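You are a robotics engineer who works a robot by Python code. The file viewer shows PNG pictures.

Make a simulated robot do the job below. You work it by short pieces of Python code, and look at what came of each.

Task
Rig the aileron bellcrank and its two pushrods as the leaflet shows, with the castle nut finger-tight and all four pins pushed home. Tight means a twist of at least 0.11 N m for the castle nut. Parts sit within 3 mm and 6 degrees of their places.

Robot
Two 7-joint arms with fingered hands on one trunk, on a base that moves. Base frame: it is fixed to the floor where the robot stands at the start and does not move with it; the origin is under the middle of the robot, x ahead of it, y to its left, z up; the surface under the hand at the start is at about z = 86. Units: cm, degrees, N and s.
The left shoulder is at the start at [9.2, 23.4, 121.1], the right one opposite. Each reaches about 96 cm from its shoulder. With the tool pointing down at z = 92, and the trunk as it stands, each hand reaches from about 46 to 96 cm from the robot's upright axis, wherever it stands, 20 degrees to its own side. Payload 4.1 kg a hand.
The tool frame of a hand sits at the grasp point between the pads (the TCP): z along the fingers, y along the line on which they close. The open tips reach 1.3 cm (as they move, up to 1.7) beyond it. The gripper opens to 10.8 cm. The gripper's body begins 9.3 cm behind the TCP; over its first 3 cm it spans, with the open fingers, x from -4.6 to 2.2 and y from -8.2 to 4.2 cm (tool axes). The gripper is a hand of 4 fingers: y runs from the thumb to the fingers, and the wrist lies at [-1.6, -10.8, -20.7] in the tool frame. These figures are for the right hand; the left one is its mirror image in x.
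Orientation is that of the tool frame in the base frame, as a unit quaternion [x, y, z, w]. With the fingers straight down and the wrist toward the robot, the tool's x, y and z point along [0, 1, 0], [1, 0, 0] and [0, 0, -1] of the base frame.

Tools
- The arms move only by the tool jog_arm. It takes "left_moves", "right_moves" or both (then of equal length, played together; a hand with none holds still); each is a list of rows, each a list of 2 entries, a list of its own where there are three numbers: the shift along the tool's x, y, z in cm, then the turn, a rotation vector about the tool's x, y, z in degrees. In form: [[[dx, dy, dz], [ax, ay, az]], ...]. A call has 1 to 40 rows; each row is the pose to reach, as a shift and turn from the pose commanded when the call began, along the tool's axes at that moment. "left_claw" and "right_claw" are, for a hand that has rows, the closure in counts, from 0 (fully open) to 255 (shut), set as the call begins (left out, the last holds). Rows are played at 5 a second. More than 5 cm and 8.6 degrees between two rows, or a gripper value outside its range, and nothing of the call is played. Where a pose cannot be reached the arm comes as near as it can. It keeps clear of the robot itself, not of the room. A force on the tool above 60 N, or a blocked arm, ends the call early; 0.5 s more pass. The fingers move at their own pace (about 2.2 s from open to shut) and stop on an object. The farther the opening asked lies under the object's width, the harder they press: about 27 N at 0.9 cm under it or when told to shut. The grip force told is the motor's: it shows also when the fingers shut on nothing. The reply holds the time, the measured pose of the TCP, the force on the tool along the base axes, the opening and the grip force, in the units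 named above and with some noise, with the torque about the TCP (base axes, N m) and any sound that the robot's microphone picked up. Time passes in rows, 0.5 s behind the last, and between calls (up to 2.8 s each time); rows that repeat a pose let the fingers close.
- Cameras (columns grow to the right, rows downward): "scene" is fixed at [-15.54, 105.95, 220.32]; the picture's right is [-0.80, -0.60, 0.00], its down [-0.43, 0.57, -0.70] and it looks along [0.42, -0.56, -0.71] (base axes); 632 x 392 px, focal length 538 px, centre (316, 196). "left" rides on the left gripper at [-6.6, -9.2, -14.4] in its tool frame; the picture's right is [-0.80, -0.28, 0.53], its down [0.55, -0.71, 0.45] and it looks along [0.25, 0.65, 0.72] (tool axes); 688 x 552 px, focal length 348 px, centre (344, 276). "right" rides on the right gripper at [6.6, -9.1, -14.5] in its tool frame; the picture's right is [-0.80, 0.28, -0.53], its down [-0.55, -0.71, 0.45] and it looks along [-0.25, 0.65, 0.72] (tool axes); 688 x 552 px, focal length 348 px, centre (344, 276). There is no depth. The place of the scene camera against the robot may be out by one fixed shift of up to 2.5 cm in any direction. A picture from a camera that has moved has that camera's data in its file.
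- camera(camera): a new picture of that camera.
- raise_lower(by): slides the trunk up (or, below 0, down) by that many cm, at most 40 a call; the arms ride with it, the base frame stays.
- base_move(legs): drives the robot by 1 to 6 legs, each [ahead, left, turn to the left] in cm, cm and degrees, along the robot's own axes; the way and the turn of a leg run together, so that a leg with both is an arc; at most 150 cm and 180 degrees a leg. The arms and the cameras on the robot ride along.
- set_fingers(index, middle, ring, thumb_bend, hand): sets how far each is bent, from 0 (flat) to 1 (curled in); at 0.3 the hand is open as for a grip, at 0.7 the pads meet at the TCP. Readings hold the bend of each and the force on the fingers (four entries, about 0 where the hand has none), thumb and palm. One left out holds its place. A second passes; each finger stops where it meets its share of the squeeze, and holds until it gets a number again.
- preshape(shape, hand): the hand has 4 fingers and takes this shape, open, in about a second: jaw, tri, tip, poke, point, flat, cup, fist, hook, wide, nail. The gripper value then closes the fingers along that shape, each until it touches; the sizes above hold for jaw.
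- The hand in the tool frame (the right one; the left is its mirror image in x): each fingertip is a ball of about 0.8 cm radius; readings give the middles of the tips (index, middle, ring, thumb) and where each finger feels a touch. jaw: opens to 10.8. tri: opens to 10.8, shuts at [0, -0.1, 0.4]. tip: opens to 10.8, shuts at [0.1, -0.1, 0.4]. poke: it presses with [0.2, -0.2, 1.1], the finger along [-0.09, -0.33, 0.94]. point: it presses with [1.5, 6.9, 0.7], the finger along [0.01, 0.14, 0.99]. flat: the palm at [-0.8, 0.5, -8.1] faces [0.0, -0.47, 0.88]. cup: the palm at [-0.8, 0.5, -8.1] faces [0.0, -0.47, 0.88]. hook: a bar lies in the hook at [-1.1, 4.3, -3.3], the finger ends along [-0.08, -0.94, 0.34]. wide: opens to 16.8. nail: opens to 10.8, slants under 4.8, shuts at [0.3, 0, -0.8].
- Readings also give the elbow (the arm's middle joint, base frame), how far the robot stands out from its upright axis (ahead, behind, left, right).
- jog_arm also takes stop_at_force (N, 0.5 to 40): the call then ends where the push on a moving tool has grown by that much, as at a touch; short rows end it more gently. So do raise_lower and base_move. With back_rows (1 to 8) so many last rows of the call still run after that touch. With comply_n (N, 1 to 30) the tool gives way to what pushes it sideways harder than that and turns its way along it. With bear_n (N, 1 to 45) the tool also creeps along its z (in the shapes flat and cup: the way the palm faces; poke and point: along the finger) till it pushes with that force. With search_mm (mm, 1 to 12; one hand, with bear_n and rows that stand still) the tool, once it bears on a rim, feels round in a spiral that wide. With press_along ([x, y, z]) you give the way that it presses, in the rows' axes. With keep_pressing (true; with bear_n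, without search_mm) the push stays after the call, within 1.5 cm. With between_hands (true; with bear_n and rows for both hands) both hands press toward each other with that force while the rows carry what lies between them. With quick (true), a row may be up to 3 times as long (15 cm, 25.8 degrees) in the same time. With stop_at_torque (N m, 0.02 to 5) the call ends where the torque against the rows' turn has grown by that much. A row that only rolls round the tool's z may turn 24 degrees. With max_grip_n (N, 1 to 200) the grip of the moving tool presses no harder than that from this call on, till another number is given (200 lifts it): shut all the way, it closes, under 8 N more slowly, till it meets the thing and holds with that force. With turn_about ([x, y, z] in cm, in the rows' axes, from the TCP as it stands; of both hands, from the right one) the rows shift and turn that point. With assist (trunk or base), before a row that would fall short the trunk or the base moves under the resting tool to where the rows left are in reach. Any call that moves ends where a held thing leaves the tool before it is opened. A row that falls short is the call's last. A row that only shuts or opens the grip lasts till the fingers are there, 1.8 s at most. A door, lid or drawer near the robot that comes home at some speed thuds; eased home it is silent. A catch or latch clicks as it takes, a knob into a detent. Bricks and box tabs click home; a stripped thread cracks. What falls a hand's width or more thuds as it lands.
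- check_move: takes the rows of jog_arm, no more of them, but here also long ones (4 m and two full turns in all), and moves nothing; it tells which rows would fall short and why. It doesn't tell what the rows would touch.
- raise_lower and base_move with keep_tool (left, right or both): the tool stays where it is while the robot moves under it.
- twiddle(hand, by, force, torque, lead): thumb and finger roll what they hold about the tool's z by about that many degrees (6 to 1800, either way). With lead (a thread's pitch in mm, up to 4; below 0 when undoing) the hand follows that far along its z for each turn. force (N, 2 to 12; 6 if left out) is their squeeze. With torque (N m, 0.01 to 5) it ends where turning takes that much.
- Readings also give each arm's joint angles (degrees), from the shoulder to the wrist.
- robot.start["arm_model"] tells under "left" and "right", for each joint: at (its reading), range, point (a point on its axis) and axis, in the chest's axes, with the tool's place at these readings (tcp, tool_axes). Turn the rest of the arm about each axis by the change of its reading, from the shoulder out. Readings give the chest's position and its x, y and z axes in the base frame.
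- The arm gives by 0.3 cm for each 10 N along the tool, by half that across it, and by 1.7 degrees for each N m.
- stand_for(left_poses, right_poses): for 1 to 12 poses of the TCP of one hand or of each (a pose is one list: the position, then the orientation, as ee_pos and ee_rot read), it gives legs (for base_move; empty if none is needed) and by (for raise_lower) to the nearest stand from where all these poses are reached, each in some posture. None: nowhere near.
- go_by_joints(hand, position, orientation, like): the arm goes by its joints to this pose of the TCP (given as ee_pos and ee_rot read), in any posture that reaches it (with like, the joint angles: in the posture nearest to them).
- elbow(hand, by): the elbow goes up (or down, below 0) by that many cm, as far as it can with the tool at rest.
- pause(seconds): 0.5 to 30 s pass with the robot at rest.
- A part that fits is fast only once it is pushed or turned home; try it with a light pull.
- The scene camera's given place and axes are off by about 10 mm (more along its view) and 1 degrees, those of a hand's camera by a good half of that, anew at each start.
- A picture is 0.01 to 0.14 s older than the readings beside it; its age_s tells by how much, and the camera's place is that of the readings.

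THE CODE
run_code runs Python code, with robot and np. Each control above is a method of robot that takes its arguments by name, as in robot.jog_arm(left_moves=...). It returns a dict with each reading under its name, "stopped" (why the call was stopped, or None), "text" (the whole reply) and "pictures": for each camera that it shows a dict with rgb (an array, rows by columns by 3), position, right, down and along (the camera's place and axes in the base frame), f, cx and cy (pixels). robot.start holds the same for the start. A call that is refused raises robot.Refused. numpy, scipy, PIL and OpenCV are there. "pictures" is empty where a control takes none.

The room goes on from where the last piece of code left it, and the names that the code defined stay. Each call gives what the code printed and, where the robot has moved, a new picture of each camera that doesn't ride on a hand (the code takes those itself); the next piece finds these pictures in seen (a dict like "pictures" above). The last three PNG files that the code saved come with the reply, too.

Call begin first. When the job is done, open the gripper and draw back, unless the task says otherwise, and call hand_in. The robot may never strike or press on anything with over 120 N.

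Request:
begin()

```text
The code runs in /workdir/runs/start0.
time: 0.0
left_ee_pos: [59.81, 13.86, 118.57]
left_ee_rot: [0.707, 0.707, -0.001, -0.001]
left_ft_force: [0.4, -0.4, -0.2]
left_wrist_torque: [0.03, 0.02, -0.03]
left_grip_width: 10.75
left_grasp_force: 0.2
left_shape: jaw
left_bend: [0.3, 0.3, 0.3, 0.3]
left_finger forces: [0.1, 0.0, 0.0, 0.0, 0.0, 0.0]
left_fingertips: [[-0.85, 6.1, 0.39], [1.02, 6.03, 0.33], [2.88, 6.12, -0.02], [0.72, -6.15, 0.2]]
left_joint angles: [81.5, 57.0, -47.4, 126.3, 70.3, -102.6, 79.7]
left_elbow: [39.88, 45.76, 125.57]
right_ee_pos: [60.05, -30.56, 113.8]
right_ee_rot: [0.707, 0.707, 0.0, -0.001]
right_ft_force: [-0.5, -0.7, 0.1]
right_wrist_torque: [-0.03, 0.0, 0.0]
right_grip_width: 10.78
right_grasp_force: 0.2
right_shape: jaw
right_bend: [0.3, 0.3, 0.3, 0.3]
right_finger forces: [0.0, 0.1, 0.0, 0.1, 0.0, 0.0]
right_fingertips: [[0.87, 6.12, 0.43], [-1.01, 6.13, 0.49], [-2.83, 6.2, 0.05], [-0.69, -6.08, 0.22]]
right_joint angles: [57.4, 70.0, -20.9, 105.7, -111.1, 94.8, -142.2]
right_elbow: [30.72, -55.11, 119.33]
trunk travel left (down, up): [-70.0, 24.0]
robot x, y, heading: [0.07, -0.21, 0.1]
stands out: [68.3, 28.9, 53.3, 63.6]
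chest position: [0.48, -0.07, 119.33]
chest axes: [[1.0, 0.0, -0.0042], [0.0, 1.0, 0.0007], [0.0042, -0.0007, 1.0]]
at 0 s; pictures: scene
```

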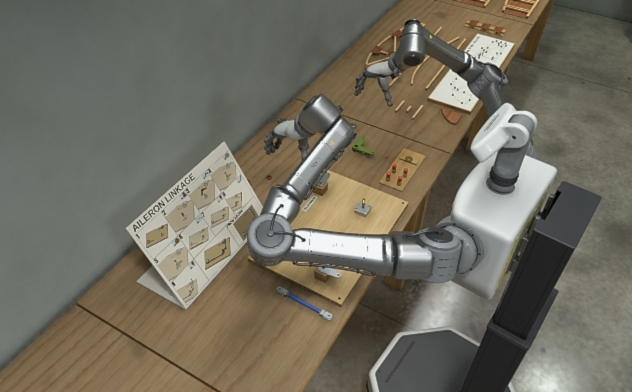

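```python
from PIL import Image
import numpy as np
print(robot.start.keys())
print(robot.start['arm_model'])
def save(p,name,scale=1):
    im=Image.fromarray(p['rgb'])
    if scale!=1: im=im.resize((int(im.width*scale),int(im.height*scale)),Image.LANCZOS)
    im.save(name)
pics={}
for c in ['left','right','scene']:
    r=robot.camera(camera=c)
    p=r['pictures'][c]; pics[c]=p
    print({k:v for k,v in p.items() if k!='rgb'})
    save(p,c+'.png',2 if c!='scene' else 2.5)
```

```text
dict_keys(['stopped', 'text', 'time', 'left_ee_pos', 'left_ee_rot', 'left_ft_force', 'left_wrist_torque', 'left_grip_width', 'left_grasp_force', 'left_shape', 'left_bend', 'left_finger forces', 'left_fingertips', 'left_joint angles', 'left_elbow', 'right_ee_pos', 'right_ee_rot', 'right_ft_force', 'right_wrist_torque', 'right_grip_width', 'right_grasp_force', 'right_shape', 'right_bend', 'right_finger forces', 'right_fingertips', 'right_joint angles', 'right_elbow', 'trunk travel left (down, up)', 'robot x, y, heading', 'stands out', 'chest position', 'chest axes', 'pictures', 'arm_model'])
{'left': {'at': [81.52, 56.97, -47.4, 126.26, 70.27, -102.64, 79.71], 'range': [[-66.0, 170.0], [-23.0, 147.0], [-147.0, 147.0], [2.0, 144.0], [-164.0, 164.0], [-115.0, 115.0], [-172.0, 172.0]], 'point': [[6.5, 16.65, 0.05], [8.65, 23.46, 1.82], [17.37, 30.87, 2.78], [39.52, 45.89, 6.31], [42.56, 36.05, 10.25], [47.77, 15.67, 20.44], [51.12, 15.66, 16.07]], 'axis': [[0.0012, -0.9555, -0.2949], [0.1435, -0.2916, 0.9457], [-0.7597, -0.6449, -0.0836], [0.3236, -0.2635, -0.9088], [-0.0055, 0.9599, -0.2803], [-0.7814, -0.179, -0.5979], [-0.6077, 0.0004, 0.7942]], 'slides': [False, False, False, False, False, False, False], 'tcp': [58.75, 14.04, -0.18], 'tool_axes': [[-0.0001, 1.0, -0.0006], [1.0, 0.0001, 0.0074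], [0.0074, -0.0006, -1.0]]}, 'right': {'at': [57.42, 69.99, -20.91, 105.69, -111.08, 94.77, -142.22], 'range': [[-66.0, 170.0], [-23.0, 147.0], [-147.0, 147.0], [2.0, 144.0], [-164.0, 164.0], [-115.0, 115.0], [-172.0, 172.0]], 'point': [[6.5, -16.48, 0.07], [8.33, -23.55, 1.04], [14.19, -33.39, 0.2], [30.19, -55.12, -0.04], [38.44, -50.94, 5.96], [48.17, -32.07, 15.74], [51.51, -32.07, 11.37]], 'axis': [[-0.0012, -0.9551, 0.2962], [-0.5352, -0.2496, -0.807], [0.5098, -0.8572, -0.073], [-0.4382, -0.3317, 0.8354], [0.5749, 0.6111, 0.5442], [-0.4871, 0.79, -0.3724], [0.6073, 0.0, -0.7945]], 'slides': [False, False, False, False, False, False, False], 'tcp': [59.13, -30.45, -4.88], 'tool_axes': [[-0.0005, 1.0, -0.0004], [1.0, 0.0005, 0.0069], [0.0069, -0.0004, -1.0]]}}
{'position': array([ 50.61,   7.3 , 133.1 ]), 'right': array([-0.2828, -0.7973, -0.5332]), 'down': array([-0.7051,  0.5497, -0.4479]), 'along': array([ 0.6502,  0.2493, -0.7177]), 'f': 347.9, 'cx': 344.0, 'cy': 276.0, 'age_s': 0.022}
{'position': array([ 50.98, -23.92, 128.27]), 'right': array([ 0.283 , -0.7981,  0.5318]), 'down': array([-0.7068, -0.5484, -0.4468]), 'along': array([ 0.6482, -0.2494, -0.7194]), 'f': 347.9, 'cx': 344.0, 'cy': 276.0, 'age_s': 0.03}
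{'position': array([-15.54, 105.95, 220.32]), 'right': array([-0.7963, -0.605 ,  0.    ]), 'down': array([-0.4316,  0.5681, -0.7007]), 'along': array([ 0.4239, -0.558 , -0.7134]), 'f': 538.5, 'cx': 316.0, 'cy': 196.0, 'age_s': 0.101}
at 0 s; pictures: left.png, right.png, scene.png
```

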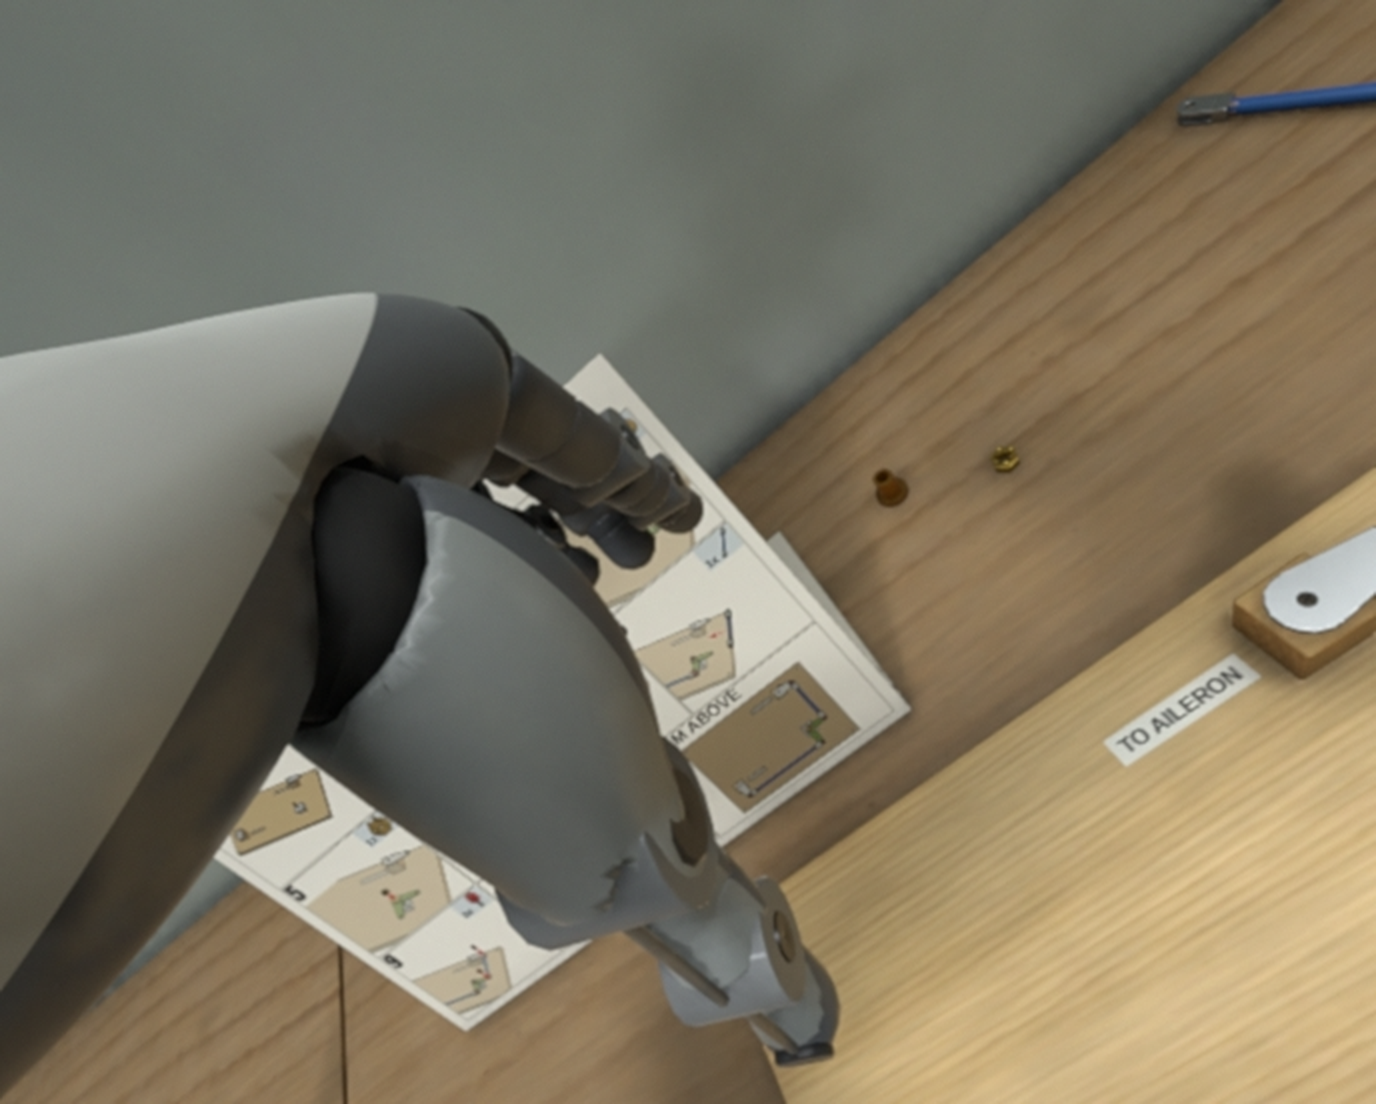

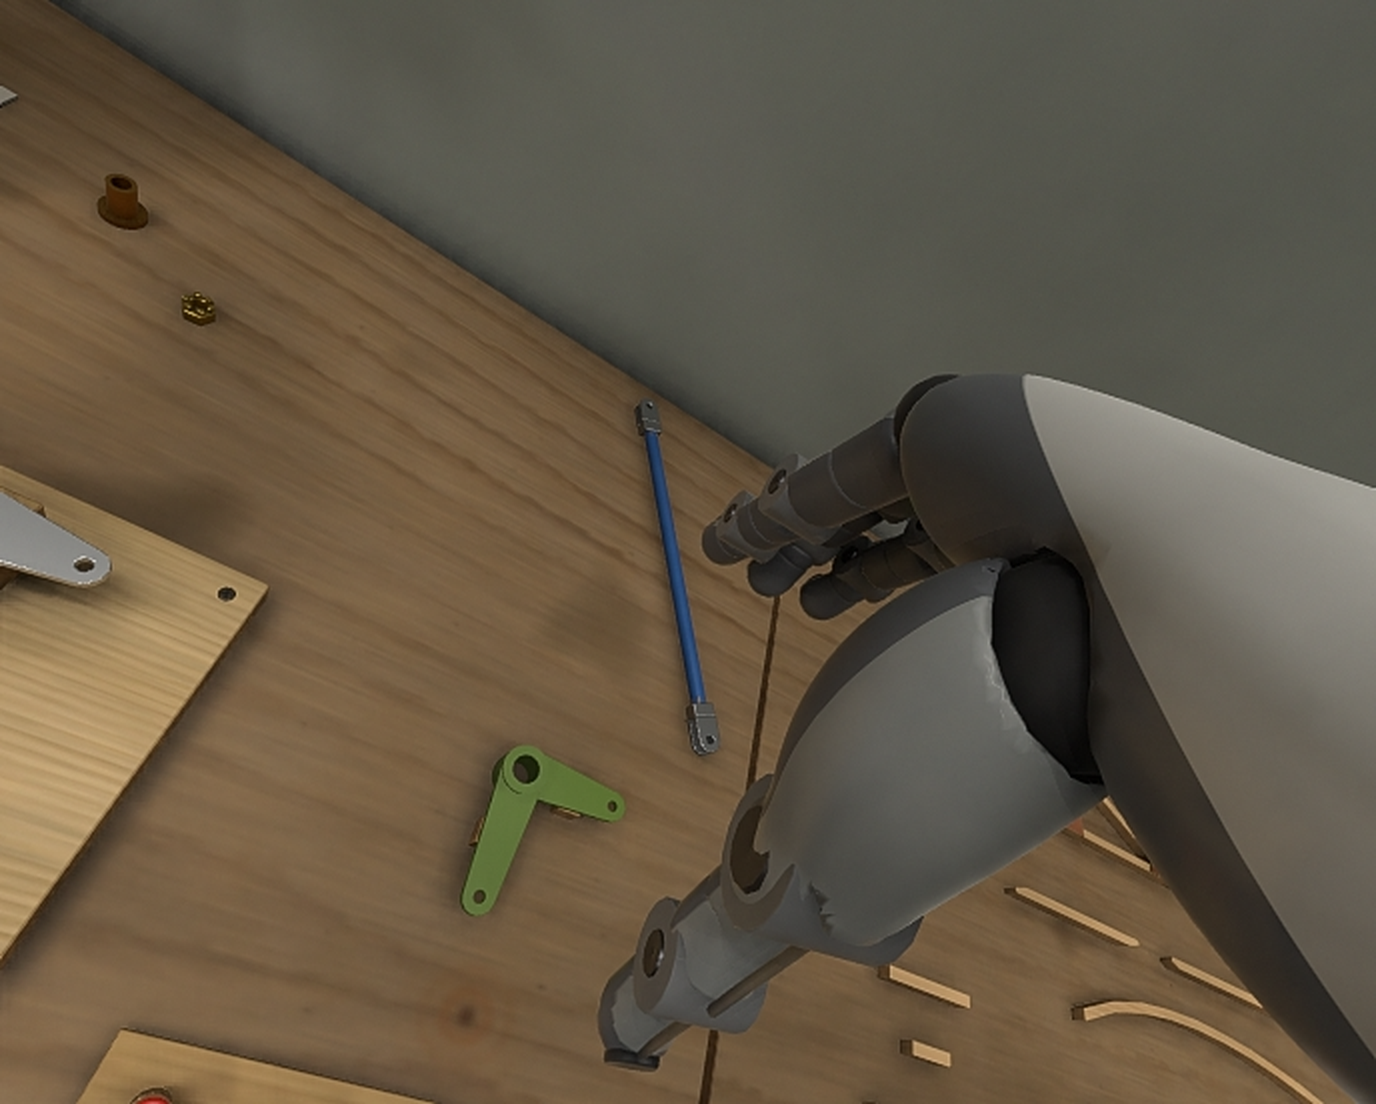

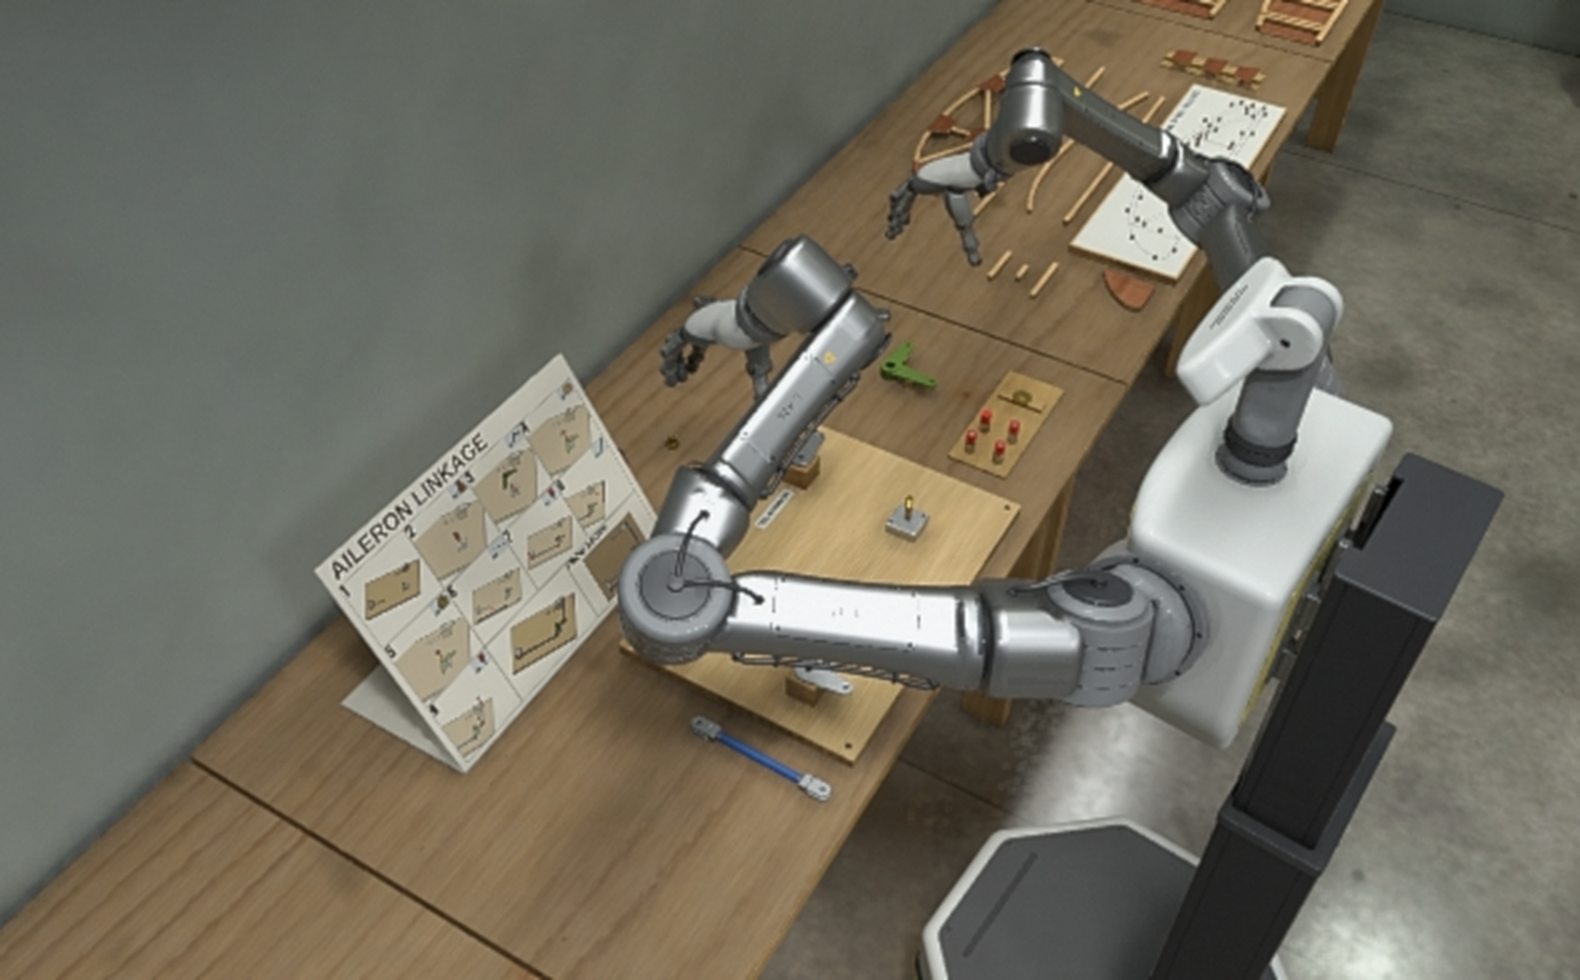

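```python
from scipy.spatial.transform import Rotation as Rot
import cv2, time
np.set_printoptions(precision=2,suppress=True,linewidth=150)
def ray(p,u,v):
    d=p['along']+p['right']*(u-p['cx'])/p['f']+p['down']*(v-p['cy'])/p['f']
    return np.array(p['position'],float), d/np.linalg.norm(d)
def hit(p,u,v,z):
    o,d=ray(p,u,v); return o+d*(z-o[2])/d[2]
def proj(p,X):
    X=np.asarray(X,float)-p['position']
    w=X@p['along']
    return np.stack([p['cx']+p['f']*(X@p['right'])/w, p['cy']+p['f']*(X@p['down'])/w],-1)
def tri(obs):
    A=np.zeros((3,3));b=np.zeros(3)
    for p,u,v in obs:
        o,d=ray(p,u,v);M=np.eye(3)-np.outer(d,d);A+=M;b+=M@o
    X=np.linalg.solve(A,b)
    return X,[np.round(proj(p,X)-[u,v],1).tolist() for p,u,v in obs]
S=pics['scene'];L=pics['left'];R=pics['right']
for n,(u,v) in dict(leafBL=(465,770),boardFL=(620,650),boardNL=(853,762),boardNR=(1020,510),rod1=(700,727),rod2=(820,790),stud=(908,525),crank=(893,370),pins=(990,440),washer=(1022,400),nut=(672,442)).items():
    print(n,hit(S,u/2.5,v/2.5,86))
print('L leaf BL',hit(L,467/2,1030/2,86),'BR',hit(L,910/2,710/2,86))
print(tri([(L,467/2,1030/2),(S,465/2.5,770/2.5)]))
print('TR',tri([(L,600/2,355/2),(S,558/2.5,354/2.5)]))
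print('bush',tri([(L,884/2,476/2),(R,120/2,183/2)]))
print('nut',tri([(L,1005/2,458/2),(R,198/2,305/2)]))
print('rod',tri([(L,1190/2,106/2),(R,649/2,406/2)]))
print('crank',hit(R,525/2,768/2,88),hit(R,612/2,806/2,88),hit(R,479/2,896/2,88))
print('rod',hit(R,649/2,406/2,87),hit(R,711/2,739/2,87))
```

```text
leafBL [66.75 60.02 86.  ]
boardFL [64.23 36.14 86.  ]
boardNL [31.5  31.87 86.  ]
boardNR [ 36.69 -15.22  86.  ]
rod1 [48.86 38.92 86.  ]
rod2 [32.34 37.23 86.  ]
stud [47.41 -3.52 86.  ]
crank [ 67.3  -29.19  86.  ]
pins [ 47.31 -24.78  86.  ]
washer [ 48.04 -35.16  86.  ]
nut [83.79  3.47 86.  ]
L leaf BL [64.68 55.73 86.  ] BR [69.64 13.   86.  ]
(array([66.73, 59.13, 83.56]), [[-4.4, -7.0], [3.7, 2.5]])
TR (array([ 90.49,  16.41, 108.69]), [[1.9, 5.9], [-0.6, -2.4]])
bush (array([84.74,  5.44, 89.55]), [[0.8, 1.3], [1.3, -1.4]])
nut (array([81.25, -2.08, 88.08]), [[0.6, 1.0], [0.9, -1.0]])
rod (array([ 99.01, -29.44,  88.54]), [[1.2, 2.8], [1.7, -2.0]])
crank [ 65.83 -33.46  88.  ] [ 66.36 -39.44  88.  ] [ 58.81 -34.2   88.  ]
rod [100.13 -29.56  87.  ] [ 74.46 -45.17  87.  ]
at 0 s; pictures: none, as the robot has not moved
```

```python
state={'last':robot.start}
def upd(r):
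    state['last']=r; return r
def pose(h,r=None):
    r=r or state['last']
    return np.array(r[h+'_ee_pos'],float), Rot.from_quat(r[h+'_ee_rot'])
R0=Rot.from_matrix(np.array([[0,1,0],[1,0,0],[0,0,-1.]]).T)
def down(yaw=0):
    return Rot.from_euler('z',yaw,degrees=True)*R0
def rows_to(h,pos=None,rot=None,step=3.5,astep=6,nmin=1,p0=None,r0=None):
    if p0 is None: p0,r0=pose(h)
    pos=p0 if pos is None else np.array(pos,float)
    rot=r0 if rot is None else rot
    d=r0.inv().apply(pos-p0); rv=(r0.inv()*rot).as_rotvec(degrees=True)
    n=int(max(nmin,np.ceil(np.linalg.norm(d)/step),np.ceil(np.linalg.norm(rv)/astep)))
    return [[(d*(i+1)/n).tolist(),(rv*(i+1)/n).tolist()] for i in range(n)]
def brief(r,h):
    p,q=pose(h,r)
    e=(q*R0.inv()).as_rotvec(degrees=True)
    print(h,'t',r['time'],'pos',p,'rot',e,'F',r[h+'_ft_force'],'T',r[h+'_wrist_torque'],'w',r[h+'_grip_width'],'g',r[h+'_grasp_force'],'stopped',r['stopped'])
def move(h,pos=None,rot=None,step=3.5,astep=6,claw=None,quiet=False,nmin=1,**kw):
    rows=rows_to(h,pos,rot,step,astep,nmin)
    assert len(rows)<=40,len(rows)
    a={h+'_moves':rows}
    if claw is not None:a[h+'_claw']=claw
    r=upd(robot.jog_arm(**a,**kw))
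    if not quiet: brief(r,h)
    return r
def check(h,pos=None,rot=None):
    rows=rows_to(h,pos,rot,4.5,8)
    r=robot.check_move(**{h+'_moves':rows}); print(r['text']); return r
shots=[]
def shot(c,name=None,scale=2):
    r=robot.camera(camera=c); p=r['pictures'][c]
    if c+'_ee_pos' in r:
        upd(r)
    if c!='scene':
        p['tcp'],p['rot']=pose(c)
    p['cam']=c; p['id']=len(shots); shots.append(p)
    if name: save(p,name,scale)
    return p
r=robot.camera(camera='left'); print(r.keys()); print(r['text'])
check('left',[66,50,115])
r=move('left',[66,50,115]); print(r['text'])
p=shot('left','a.png')
```

```text
dict_keys(['stopped', 'text', 'taken', 'pictures'])
taken
every row is in reach
left fingertips at the last pose, as now bent (base frame): [[71.9, 49.2, 114.8], [71.9, 51.1, 114.8], [72.0, 52.9, 115.2], [59.7, 50.8, 115.0]]
left t 3.4 pos [ 65.77  50.17 115.22] rot [0.   0.16 0.  ] F [0.3, 0.2, 0.4] T [0.0, -0.02, 0.03] w 10.75 g 0.0 stopped None
time: 3.4
left_ee_pos: [65.77, 50.17, 115.22]
left_ee_rot: [0.707, 0.707, -0.001, -0.001]
left_ft_force: [0.3, 0.2, 0.4]
left_wrist_torque: [0.0, -0.02, 0.03]
left_grip_width: 10.75
left_grasp_force: 0.0
left_shape: jaw
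left_bend: [0.3, 0.3, 0.3, 0.3]
left_finger forces: [0.1, 0.1, 0.0, 0.0, 0.1, 0.0]
left_fingertips: [[-0.85, 6.1, 0.39], [1.02, 6.03, 0.33], [2.88, 6.12, -0.02], [0.72, -6.15, 0.2]]
left_joint angles: [59.1, 87.7, -39.3, 100.7, 81.5, -72.2, 30.1]
left_elbow: [22.71, 58.96, 125.48]
right_ee_pos: [60.15, -30.5, 113.98]
right_ee_rot: [0.707, 0.707, 0.0, -0.001]
right_ft_force: [-0.4, -1.1, 0.9]
right_wrist_torque: [0.02, 0.03, -0.01]
right_grip_width: 10.78
right_grasp_force: 0.1
right_shape: jaw
right_bend: [0.3, 0.3, 0.3, 0.3]
right_finger forces: [0.1, 0.1, 0.0, 0.0, 0.0, 0.0]
right_fingertips: [[0.87, 6.12, 0.43], [-1.01, 6.13, 0.49], [-2.83, 6.2, 0.05], [-0.69, -6.08, 0.22]]
right_joint angles: [57.7, 70.0, -20.9, 105.4, -110.9, 95.0, -142.4]
right_elbow: [30.48, -55.34, 119.09]
left joints allow a turn about the tool's z of: [90.0, -160.0]
trunk travel left (down, up): [-70.0, 24.0]
robot x, y, heading: [0.07, -0.21, 0.1]
stands out: [74.0, 28.9, 66.1, 63.4]
chest position: [0.48, 0.04, 119.11]
chest axes: [[1.0, 0.0, -0.0038], [-0.0001, 1.0, -0.0004], [0.0038, 0.0004, 1.0]]
at 3 s; pictures: scene, a.png
```

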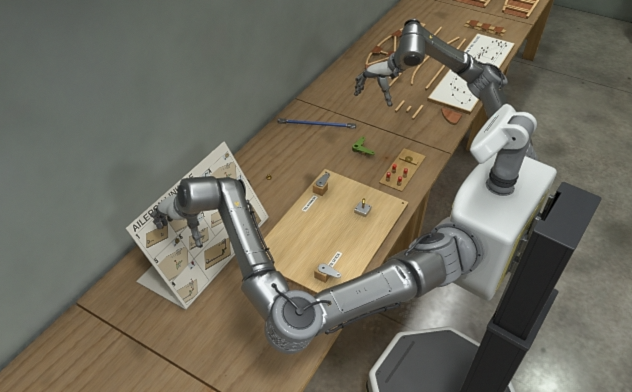

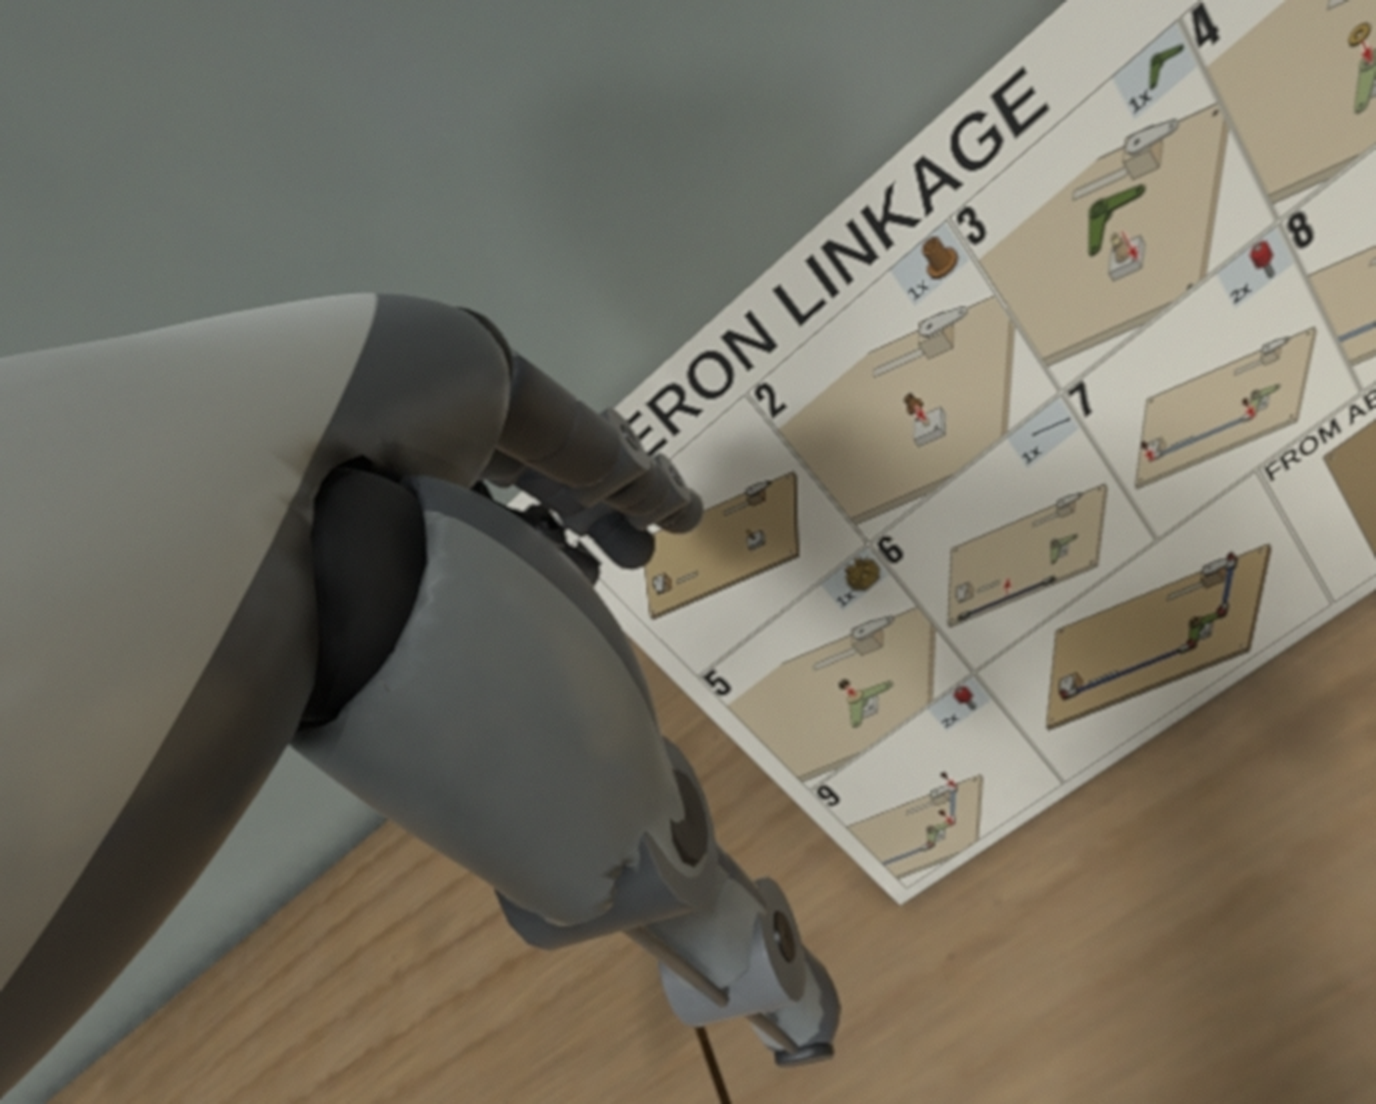

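```python
pA=p
r=move('left',[67,36,113])
pB=shot('left','a.png')
print(tri([(pA,901/2,903/2),(L,467/2,1030/2)]))
```

```text
left t 4.9 pos [ 66.94  36.01 112.89] rot [0.16 0.16 0.  ] F [0.2, -0.5, -0.2] T [0.0, -0.04, -0.01] w 10.75 g 0.0 stopped None
(array([64.54, 54.67, 87.03]), [[0.6, 1.7], [-0.1, -1.3]])
at 5 s; pictures: scene, a.png
```

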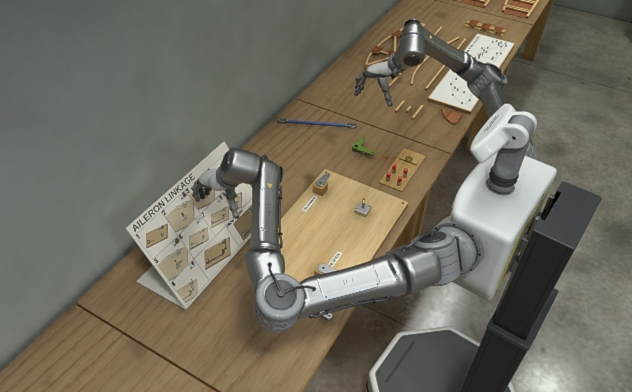

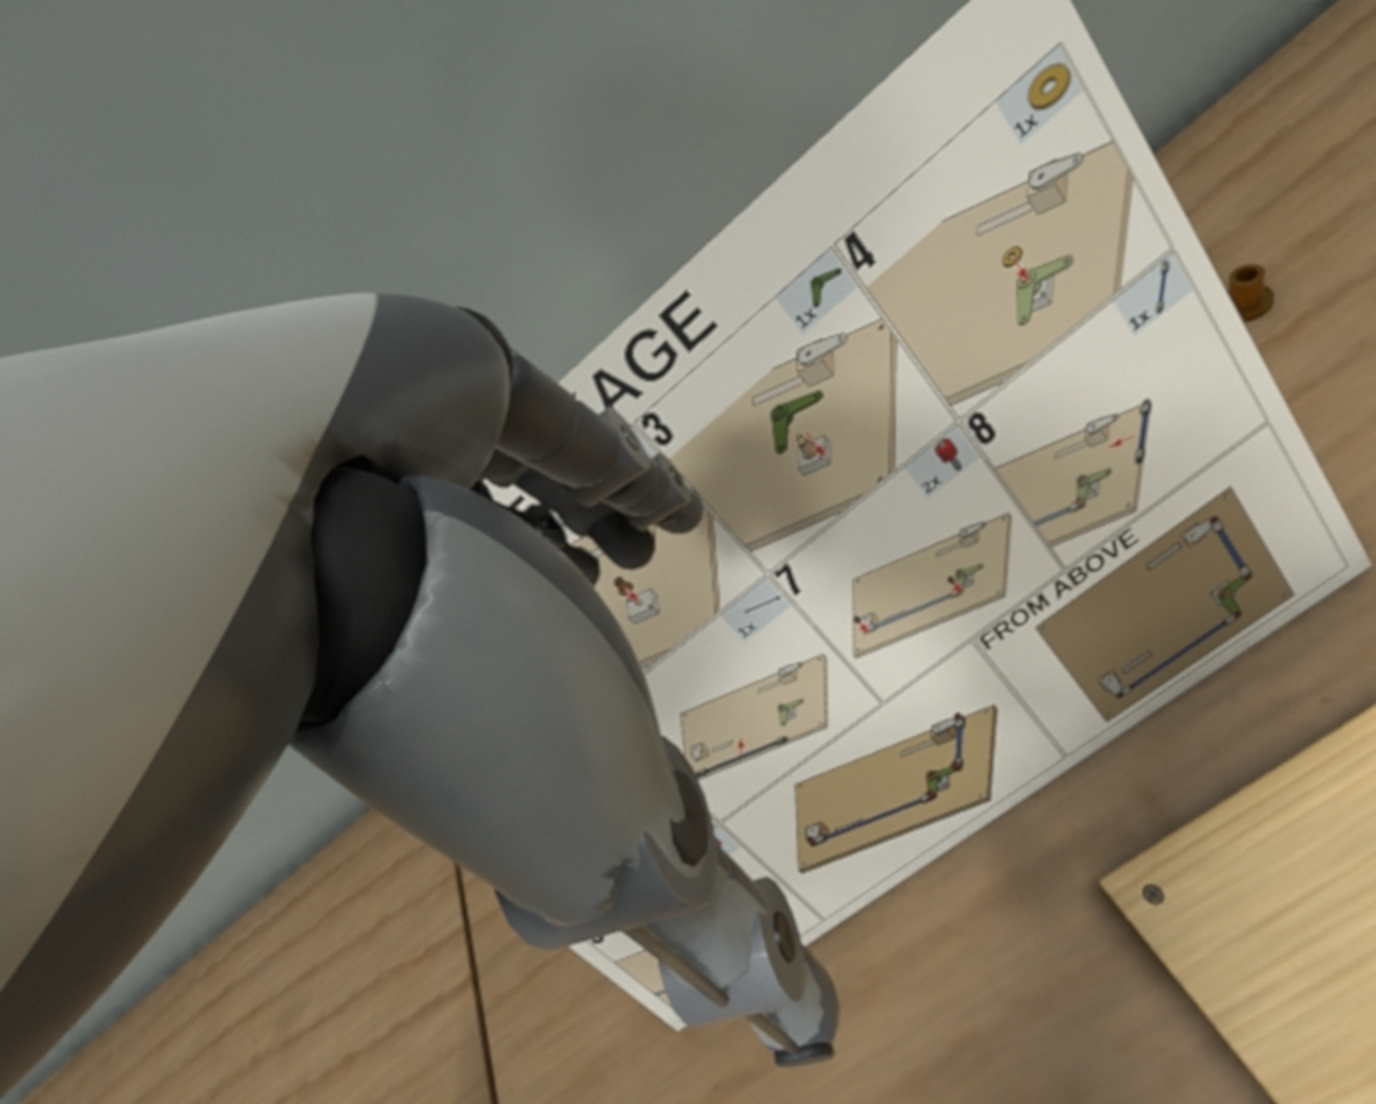

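```python
BL,_=tri([(pA,901/2,903/2),(L,467/2,1030/2),(pB,680/2,1030/2)]);print(BL,_)
BR,_=tri([(L,910/2,710/2),(pB,1372/2,566/2)]);print(BR,_)
C4,_=tri([(pA,1183/2,20/2),(pB,836/2,243/2)]);print(C4,_)
ex=(BR-BL)/np.linalg.norm(BR-BL); ey=C4-BL; ey-=ex*(ey@ex); ey/=np.linalg.norm(ey); print(ex,ey)
def rect(p,O,ex,ey,x0,x1,y0,y1,ppc=40):
    xs=np.arange(x0,x1,1/ppc); ys=np.arange(y1,y0,-1/ppc)
    X=O+xs[None,:,None]*ex+ys[:,None,None]*ey
    uv=proj(p,X).astype(np.float32)
    return cv2.remap(p['rgb'],uv[...,0],uv[...,1],cv2.INTER_CUBIC)
Image.fromarray(rect(pA,BL,ex,ey,0,33,0,30,45)).save('a.png')
Image.fromarray(rect(pB,BL,ex,ey,10,43,0,30,45)).save('b.png')
```

```text
[64.44 54.64 87.09] [[1.2, 2.6], [-0.2, -0.6], [-0.4, -1.9]]
[69.02 12.82 87.51] [[0.0, 0.1], [-0.0, -0.1]]
[ 81.78  25.05 110.51] [[0.3, 0.9], [-0.4, -0.9]]
[ 0.11 -0.99  0.01] [0.51 0.07 0.85]
at 5 s; pictures: a.png, b.png
```

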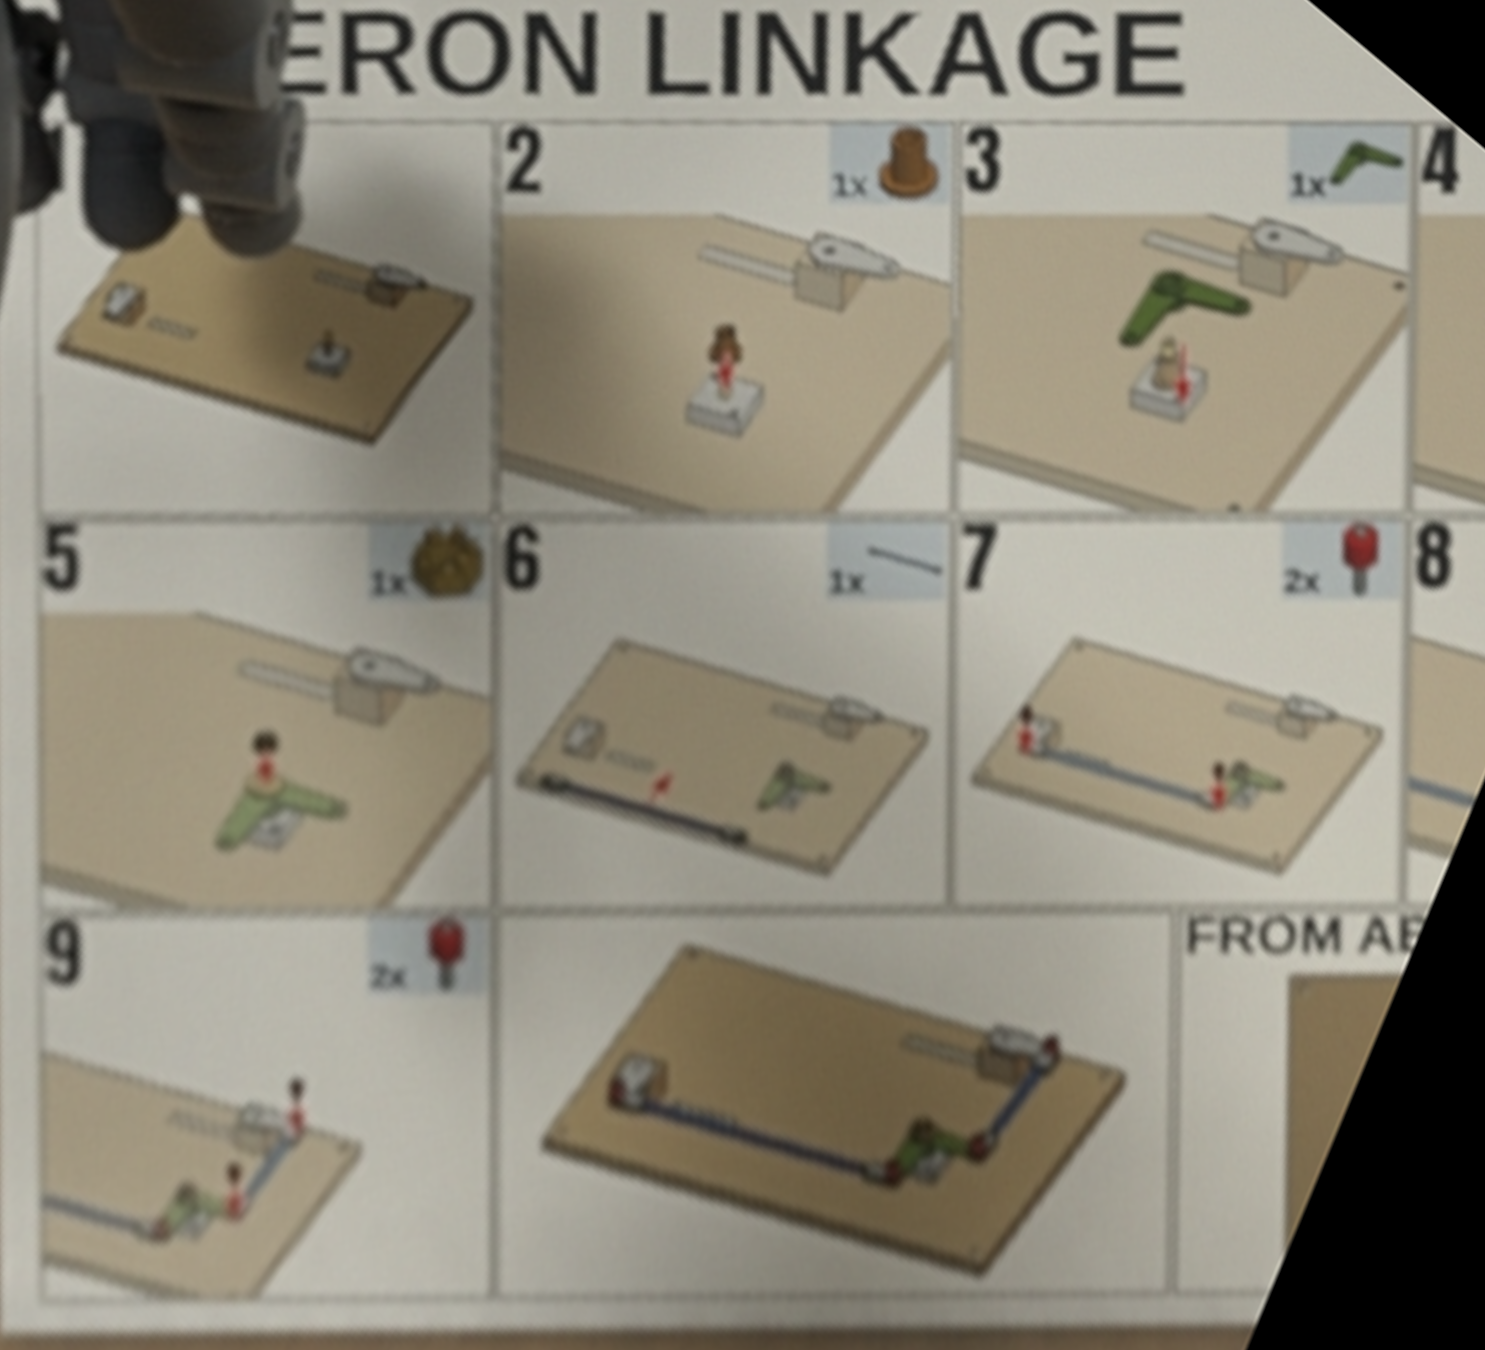

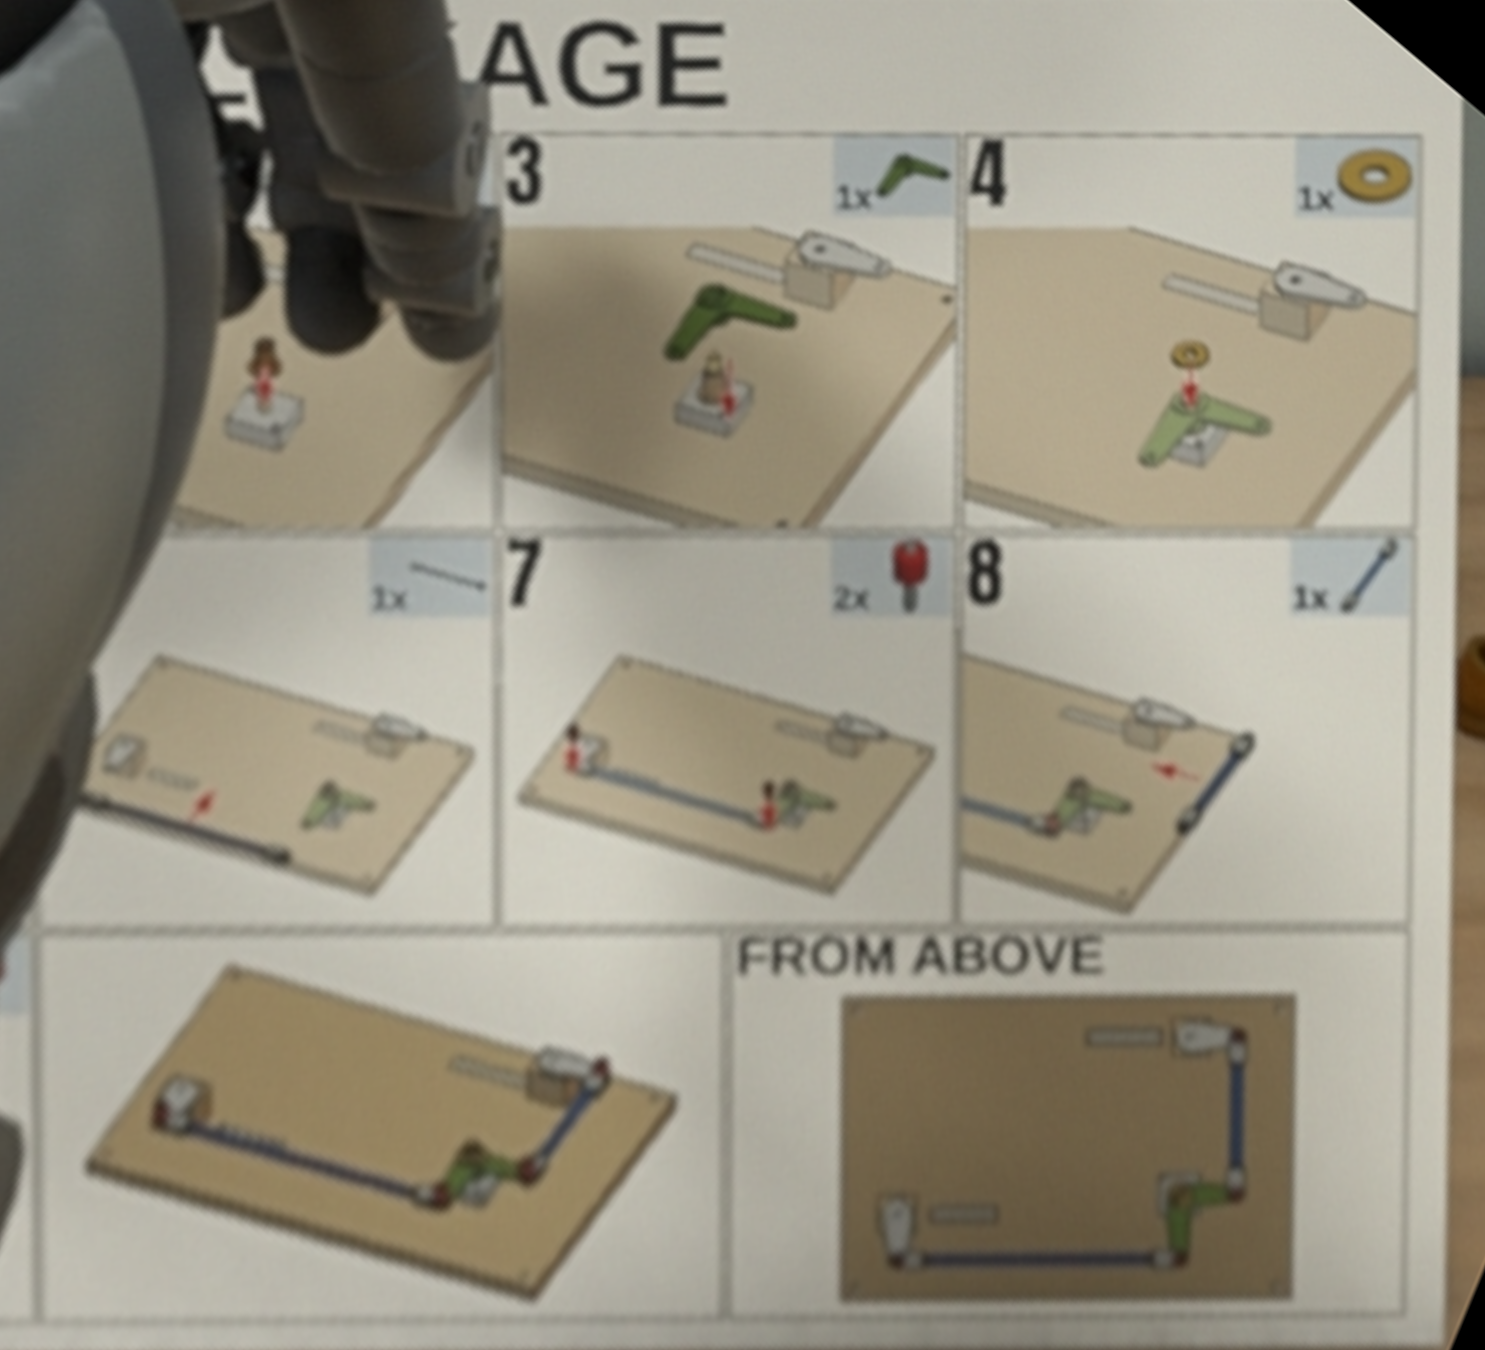

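```python
t0=time.time()
r=move('left',[56,42,118])
print(time.time()-t0)
P=[];C=[]
for i in range(8):
    r=upd(robot.pause(seconds=0.5)); P.append(r['right_ee_pos']+r['right_ee_rot']+r['robot x, y, heading'])
    p=robot.camera(camera='right')['pictures']['right']; C.append(np.r_[p['position'],p['along']*100])
print(time.time()-t0)
np.set_printoptions(precision=3)
print(np.array(P));print(np.array(C))
print(r['text'])
```

```text
left t 6.8 pos [ 56.01  42.15 118.2 ] rot [0.   0.16 0.  ] F [-0.3, 0.0, 0.2] T [0.03, -0.01, 0.02] w 10.75 g 0.0 stopped None
1.9459190368652344
14.947027444839478
[[ 60.15  -30.47  113.99    0.707   0.707   0.     -0.001   0.07   -0.21    0.1  ]
 [ 60.16  -30.48  113.98    0.707   0.707   0.     -0.001   0.07   -0.21    0.1  ]
 [ 60.16  -30.48  113.98    0.707   0.707   0.     -0.001   0.07   -0.21    0.1  ]
 [ 60.16  -30.48  113.98    0.707   0.707   0.     -0.001   0.07   -0.21    0.1  ]
 [ 60.16  -30.48  113.98    0.707   0.707   0.     -0.001   0.07   -0.21    0.1  ]
 [ 60.16  -30.48  113.98    0.707   0.707   0.     -0.001   0.07   -0.21    0.1  ]
 [ 60.16  -30.48  113.98    0.707   0.707   0.     -0.001   0.07   -0.21    0.1  ]
 [ 60.16  -30.48  113.98    0.707   0.707   0.     -0.001   0.07   -0.21    0.1  ]]
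[[ 50.85 -23.86 128.36  64.9  -24.83 -71.91]
 [ 50.87 -23.87 128.35  64.89 -24.85 -71.92]
 [ 50.87 -23.87 128.35  64.89 -24.85 -71.92]
 [ 50.87 -23.86 128.35  64.89 -24.85 -71.92]
 [ 50.87 -23.87 128.35  64.89 -24.84 -71.92]
 [ 50.87 -23.87 128.35  64.89 -24.85 -71.92]
 [ 50.87 -23.86 128.35  64.89 -24.85 -71.92]
 [ 50.87 -23.87 128.35  64.89 -24.85 -71.92]]
time: 10.9
left_ee_pos: [56.01, 42.14, 118.16]
left_ee_rot: [0.707, 0.707, -0.001, -0.001]
left_ft_force: [0.0, 0.3, 0.3]
left_mean force: [-0.04, 0.0, -0.14]
left_wrist_torque: [-0.03, 0.01, 0.0]
left_grip_width: 10.75
left_grasp_force: 0.0
left_shape: jaw
left_bend: [0.3, 0.3, 0.3, 0.3]
left_finger forces: [0.0, 0.0, 0.1, 0.0, 0.0, 0.0]
left_fingertips: [[-0.85, 6.1, 0.39], [0.99, 6.2, 0.45], [2.88, 6.12, -0.02], [0.72, -6.15, 0.2]]
left_joint angles: [56.0, 99.3, -33.6, 124.5, 85.7, -73.1, 47.2]
left_elbow: [15.78, 60.09, 129.62]
right_ee_pos: [60.16, -30.48, 113.98]
right_ee_rot: [0.707, 0.707, 0.0, -0.001]
right_ft_force: [-0.2, 0.7, 0.5]
right_mean force: [0.21, -0.07, 0.41]
right_wrist_torque: [0.02, -0.03, 0.0]
right_grip_width: 10.78
right_grasp_force: 0.0
right_shape: jaw
right_bend: [0.3, 0.3, 0.3, 0.3]
right_finger forces: [0.0, 0.1, 0.0, 0.1, 0.1, 0.0]
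right_fingertips: [[0.87, 6.12, 0.43], [-1.01, 6.13, 0.49], [-2.83, 6.2, 0.05], [-0.69, -6.08, 0.22]]
right_joint angles: [57.6, 69.9, -21.0, 105.4, -111.0, 94.9, -142.3]
right_elbow: [30.84, -55.02, 119.05]
trunk travel left (down, up): [-70.0, 24.0]
robot x, y, heading: [0.07, -0.21, 0.1]
stands out: [68.3, 28.9, 68.0, 63.4]
chest position: [0.45, -0.05, 119.21]
chest axes: [[1.0, 0.0, -0.0034], [0.0, 1.0, -0.0003], [0.0034, 0.0003, 1.0]]
at 11 s; pictures: scene
```

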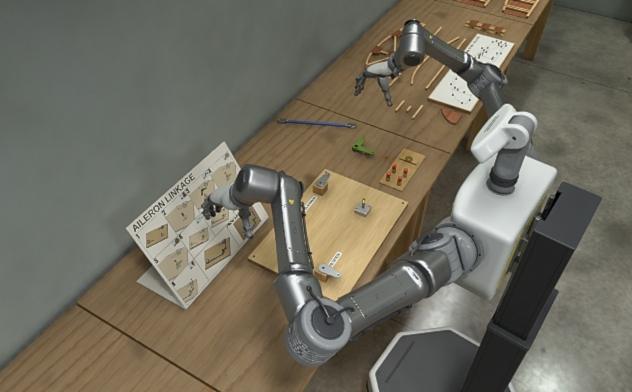

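```python
np.set_printoptions(precision=2)
def P7(pos,yaw=0): return list(map(float,pos))+down(yaw).as_quat().tolist()
for name,ps in dict(board=[[45,-3,92],[37,-3,93],[45,-9,93],[64,-7,93],[47,-35,89],[46,-25,90],[37,12,92]],
                    plus=[[45,-3,92],[37,-3,93],[66,-33,89],[84,5,89],[81,-2,88],[47,-35,89]],
                    rod=[[87,-37,88],[37,12,92]]).items():
    r=robot.stand_for(right_poses=[P7(p) for p in ps]); print(name,r['text'])
```

```text
board legs: []
by: 0.0
plus legs: [[22.5, 0.0, 0.0]]
by: 20.0
rod legs: [[7.5, 0.0, 0.0], [0.0, 0.0, 15.0]]
by: 0.0
at 11 s; pictures: scene
```

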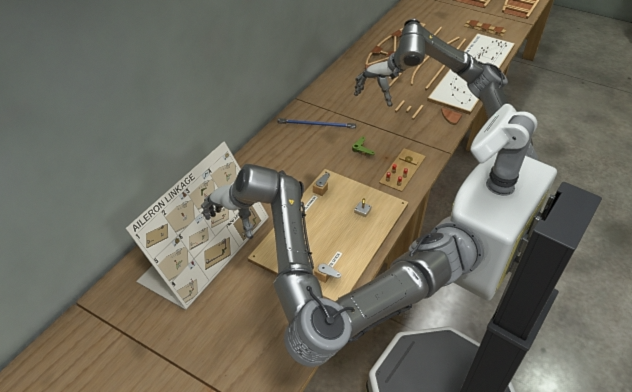

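```python
for pos in [[48,-40,104],[46,-14,104]]:
    check('right',pos)
r=move('right',[48,-40,104]); p1=shot('right','a.png')
r=move('right',[46,-14,104]); p2=shot('right','b.png')
print(r['right_joint angles'],r['right_elbow'])
```

```text
every row is in reach
right fingertips at the last pose, as now bent (base frame): [[53.9, -39.2, 103.6], [54.0, -41.1, 103.6], [54.0, -42.9, 104.0], [41.7, -40.8, 103.8]]
every row is in reach
right fingertips at the last pose, as now bent (base frame): [[51.9, -13.2, 103.6], [52.0, -15.1, 103.6], [52.0, -16.9, 104.0], [39.7, -14.8, 103.8]]
right t 13.2 pos [ 47.75 -40.27 103.76] rot [0.08 0.08 0.  ] F [-0.7, -0.3, -0.6] T [-0.03, -0.01, 0.04] w 10.78 g 0.0 stopped None
right t 15.4 pos [ 45.76 -13.85 104.28] rot [0.08 0.08 0.  ] F [0.1, 0.1, -0.2] T [0.0, -0.03, 0.03] w 10.78 g 0.0 stopped None
[69.4, 57.5, -44.9, 136.7, -117.1, 104.3, -96.9] [38.56, -48.18, 119.6]
at 15 s; pictures: scene, a.png, b.png
```

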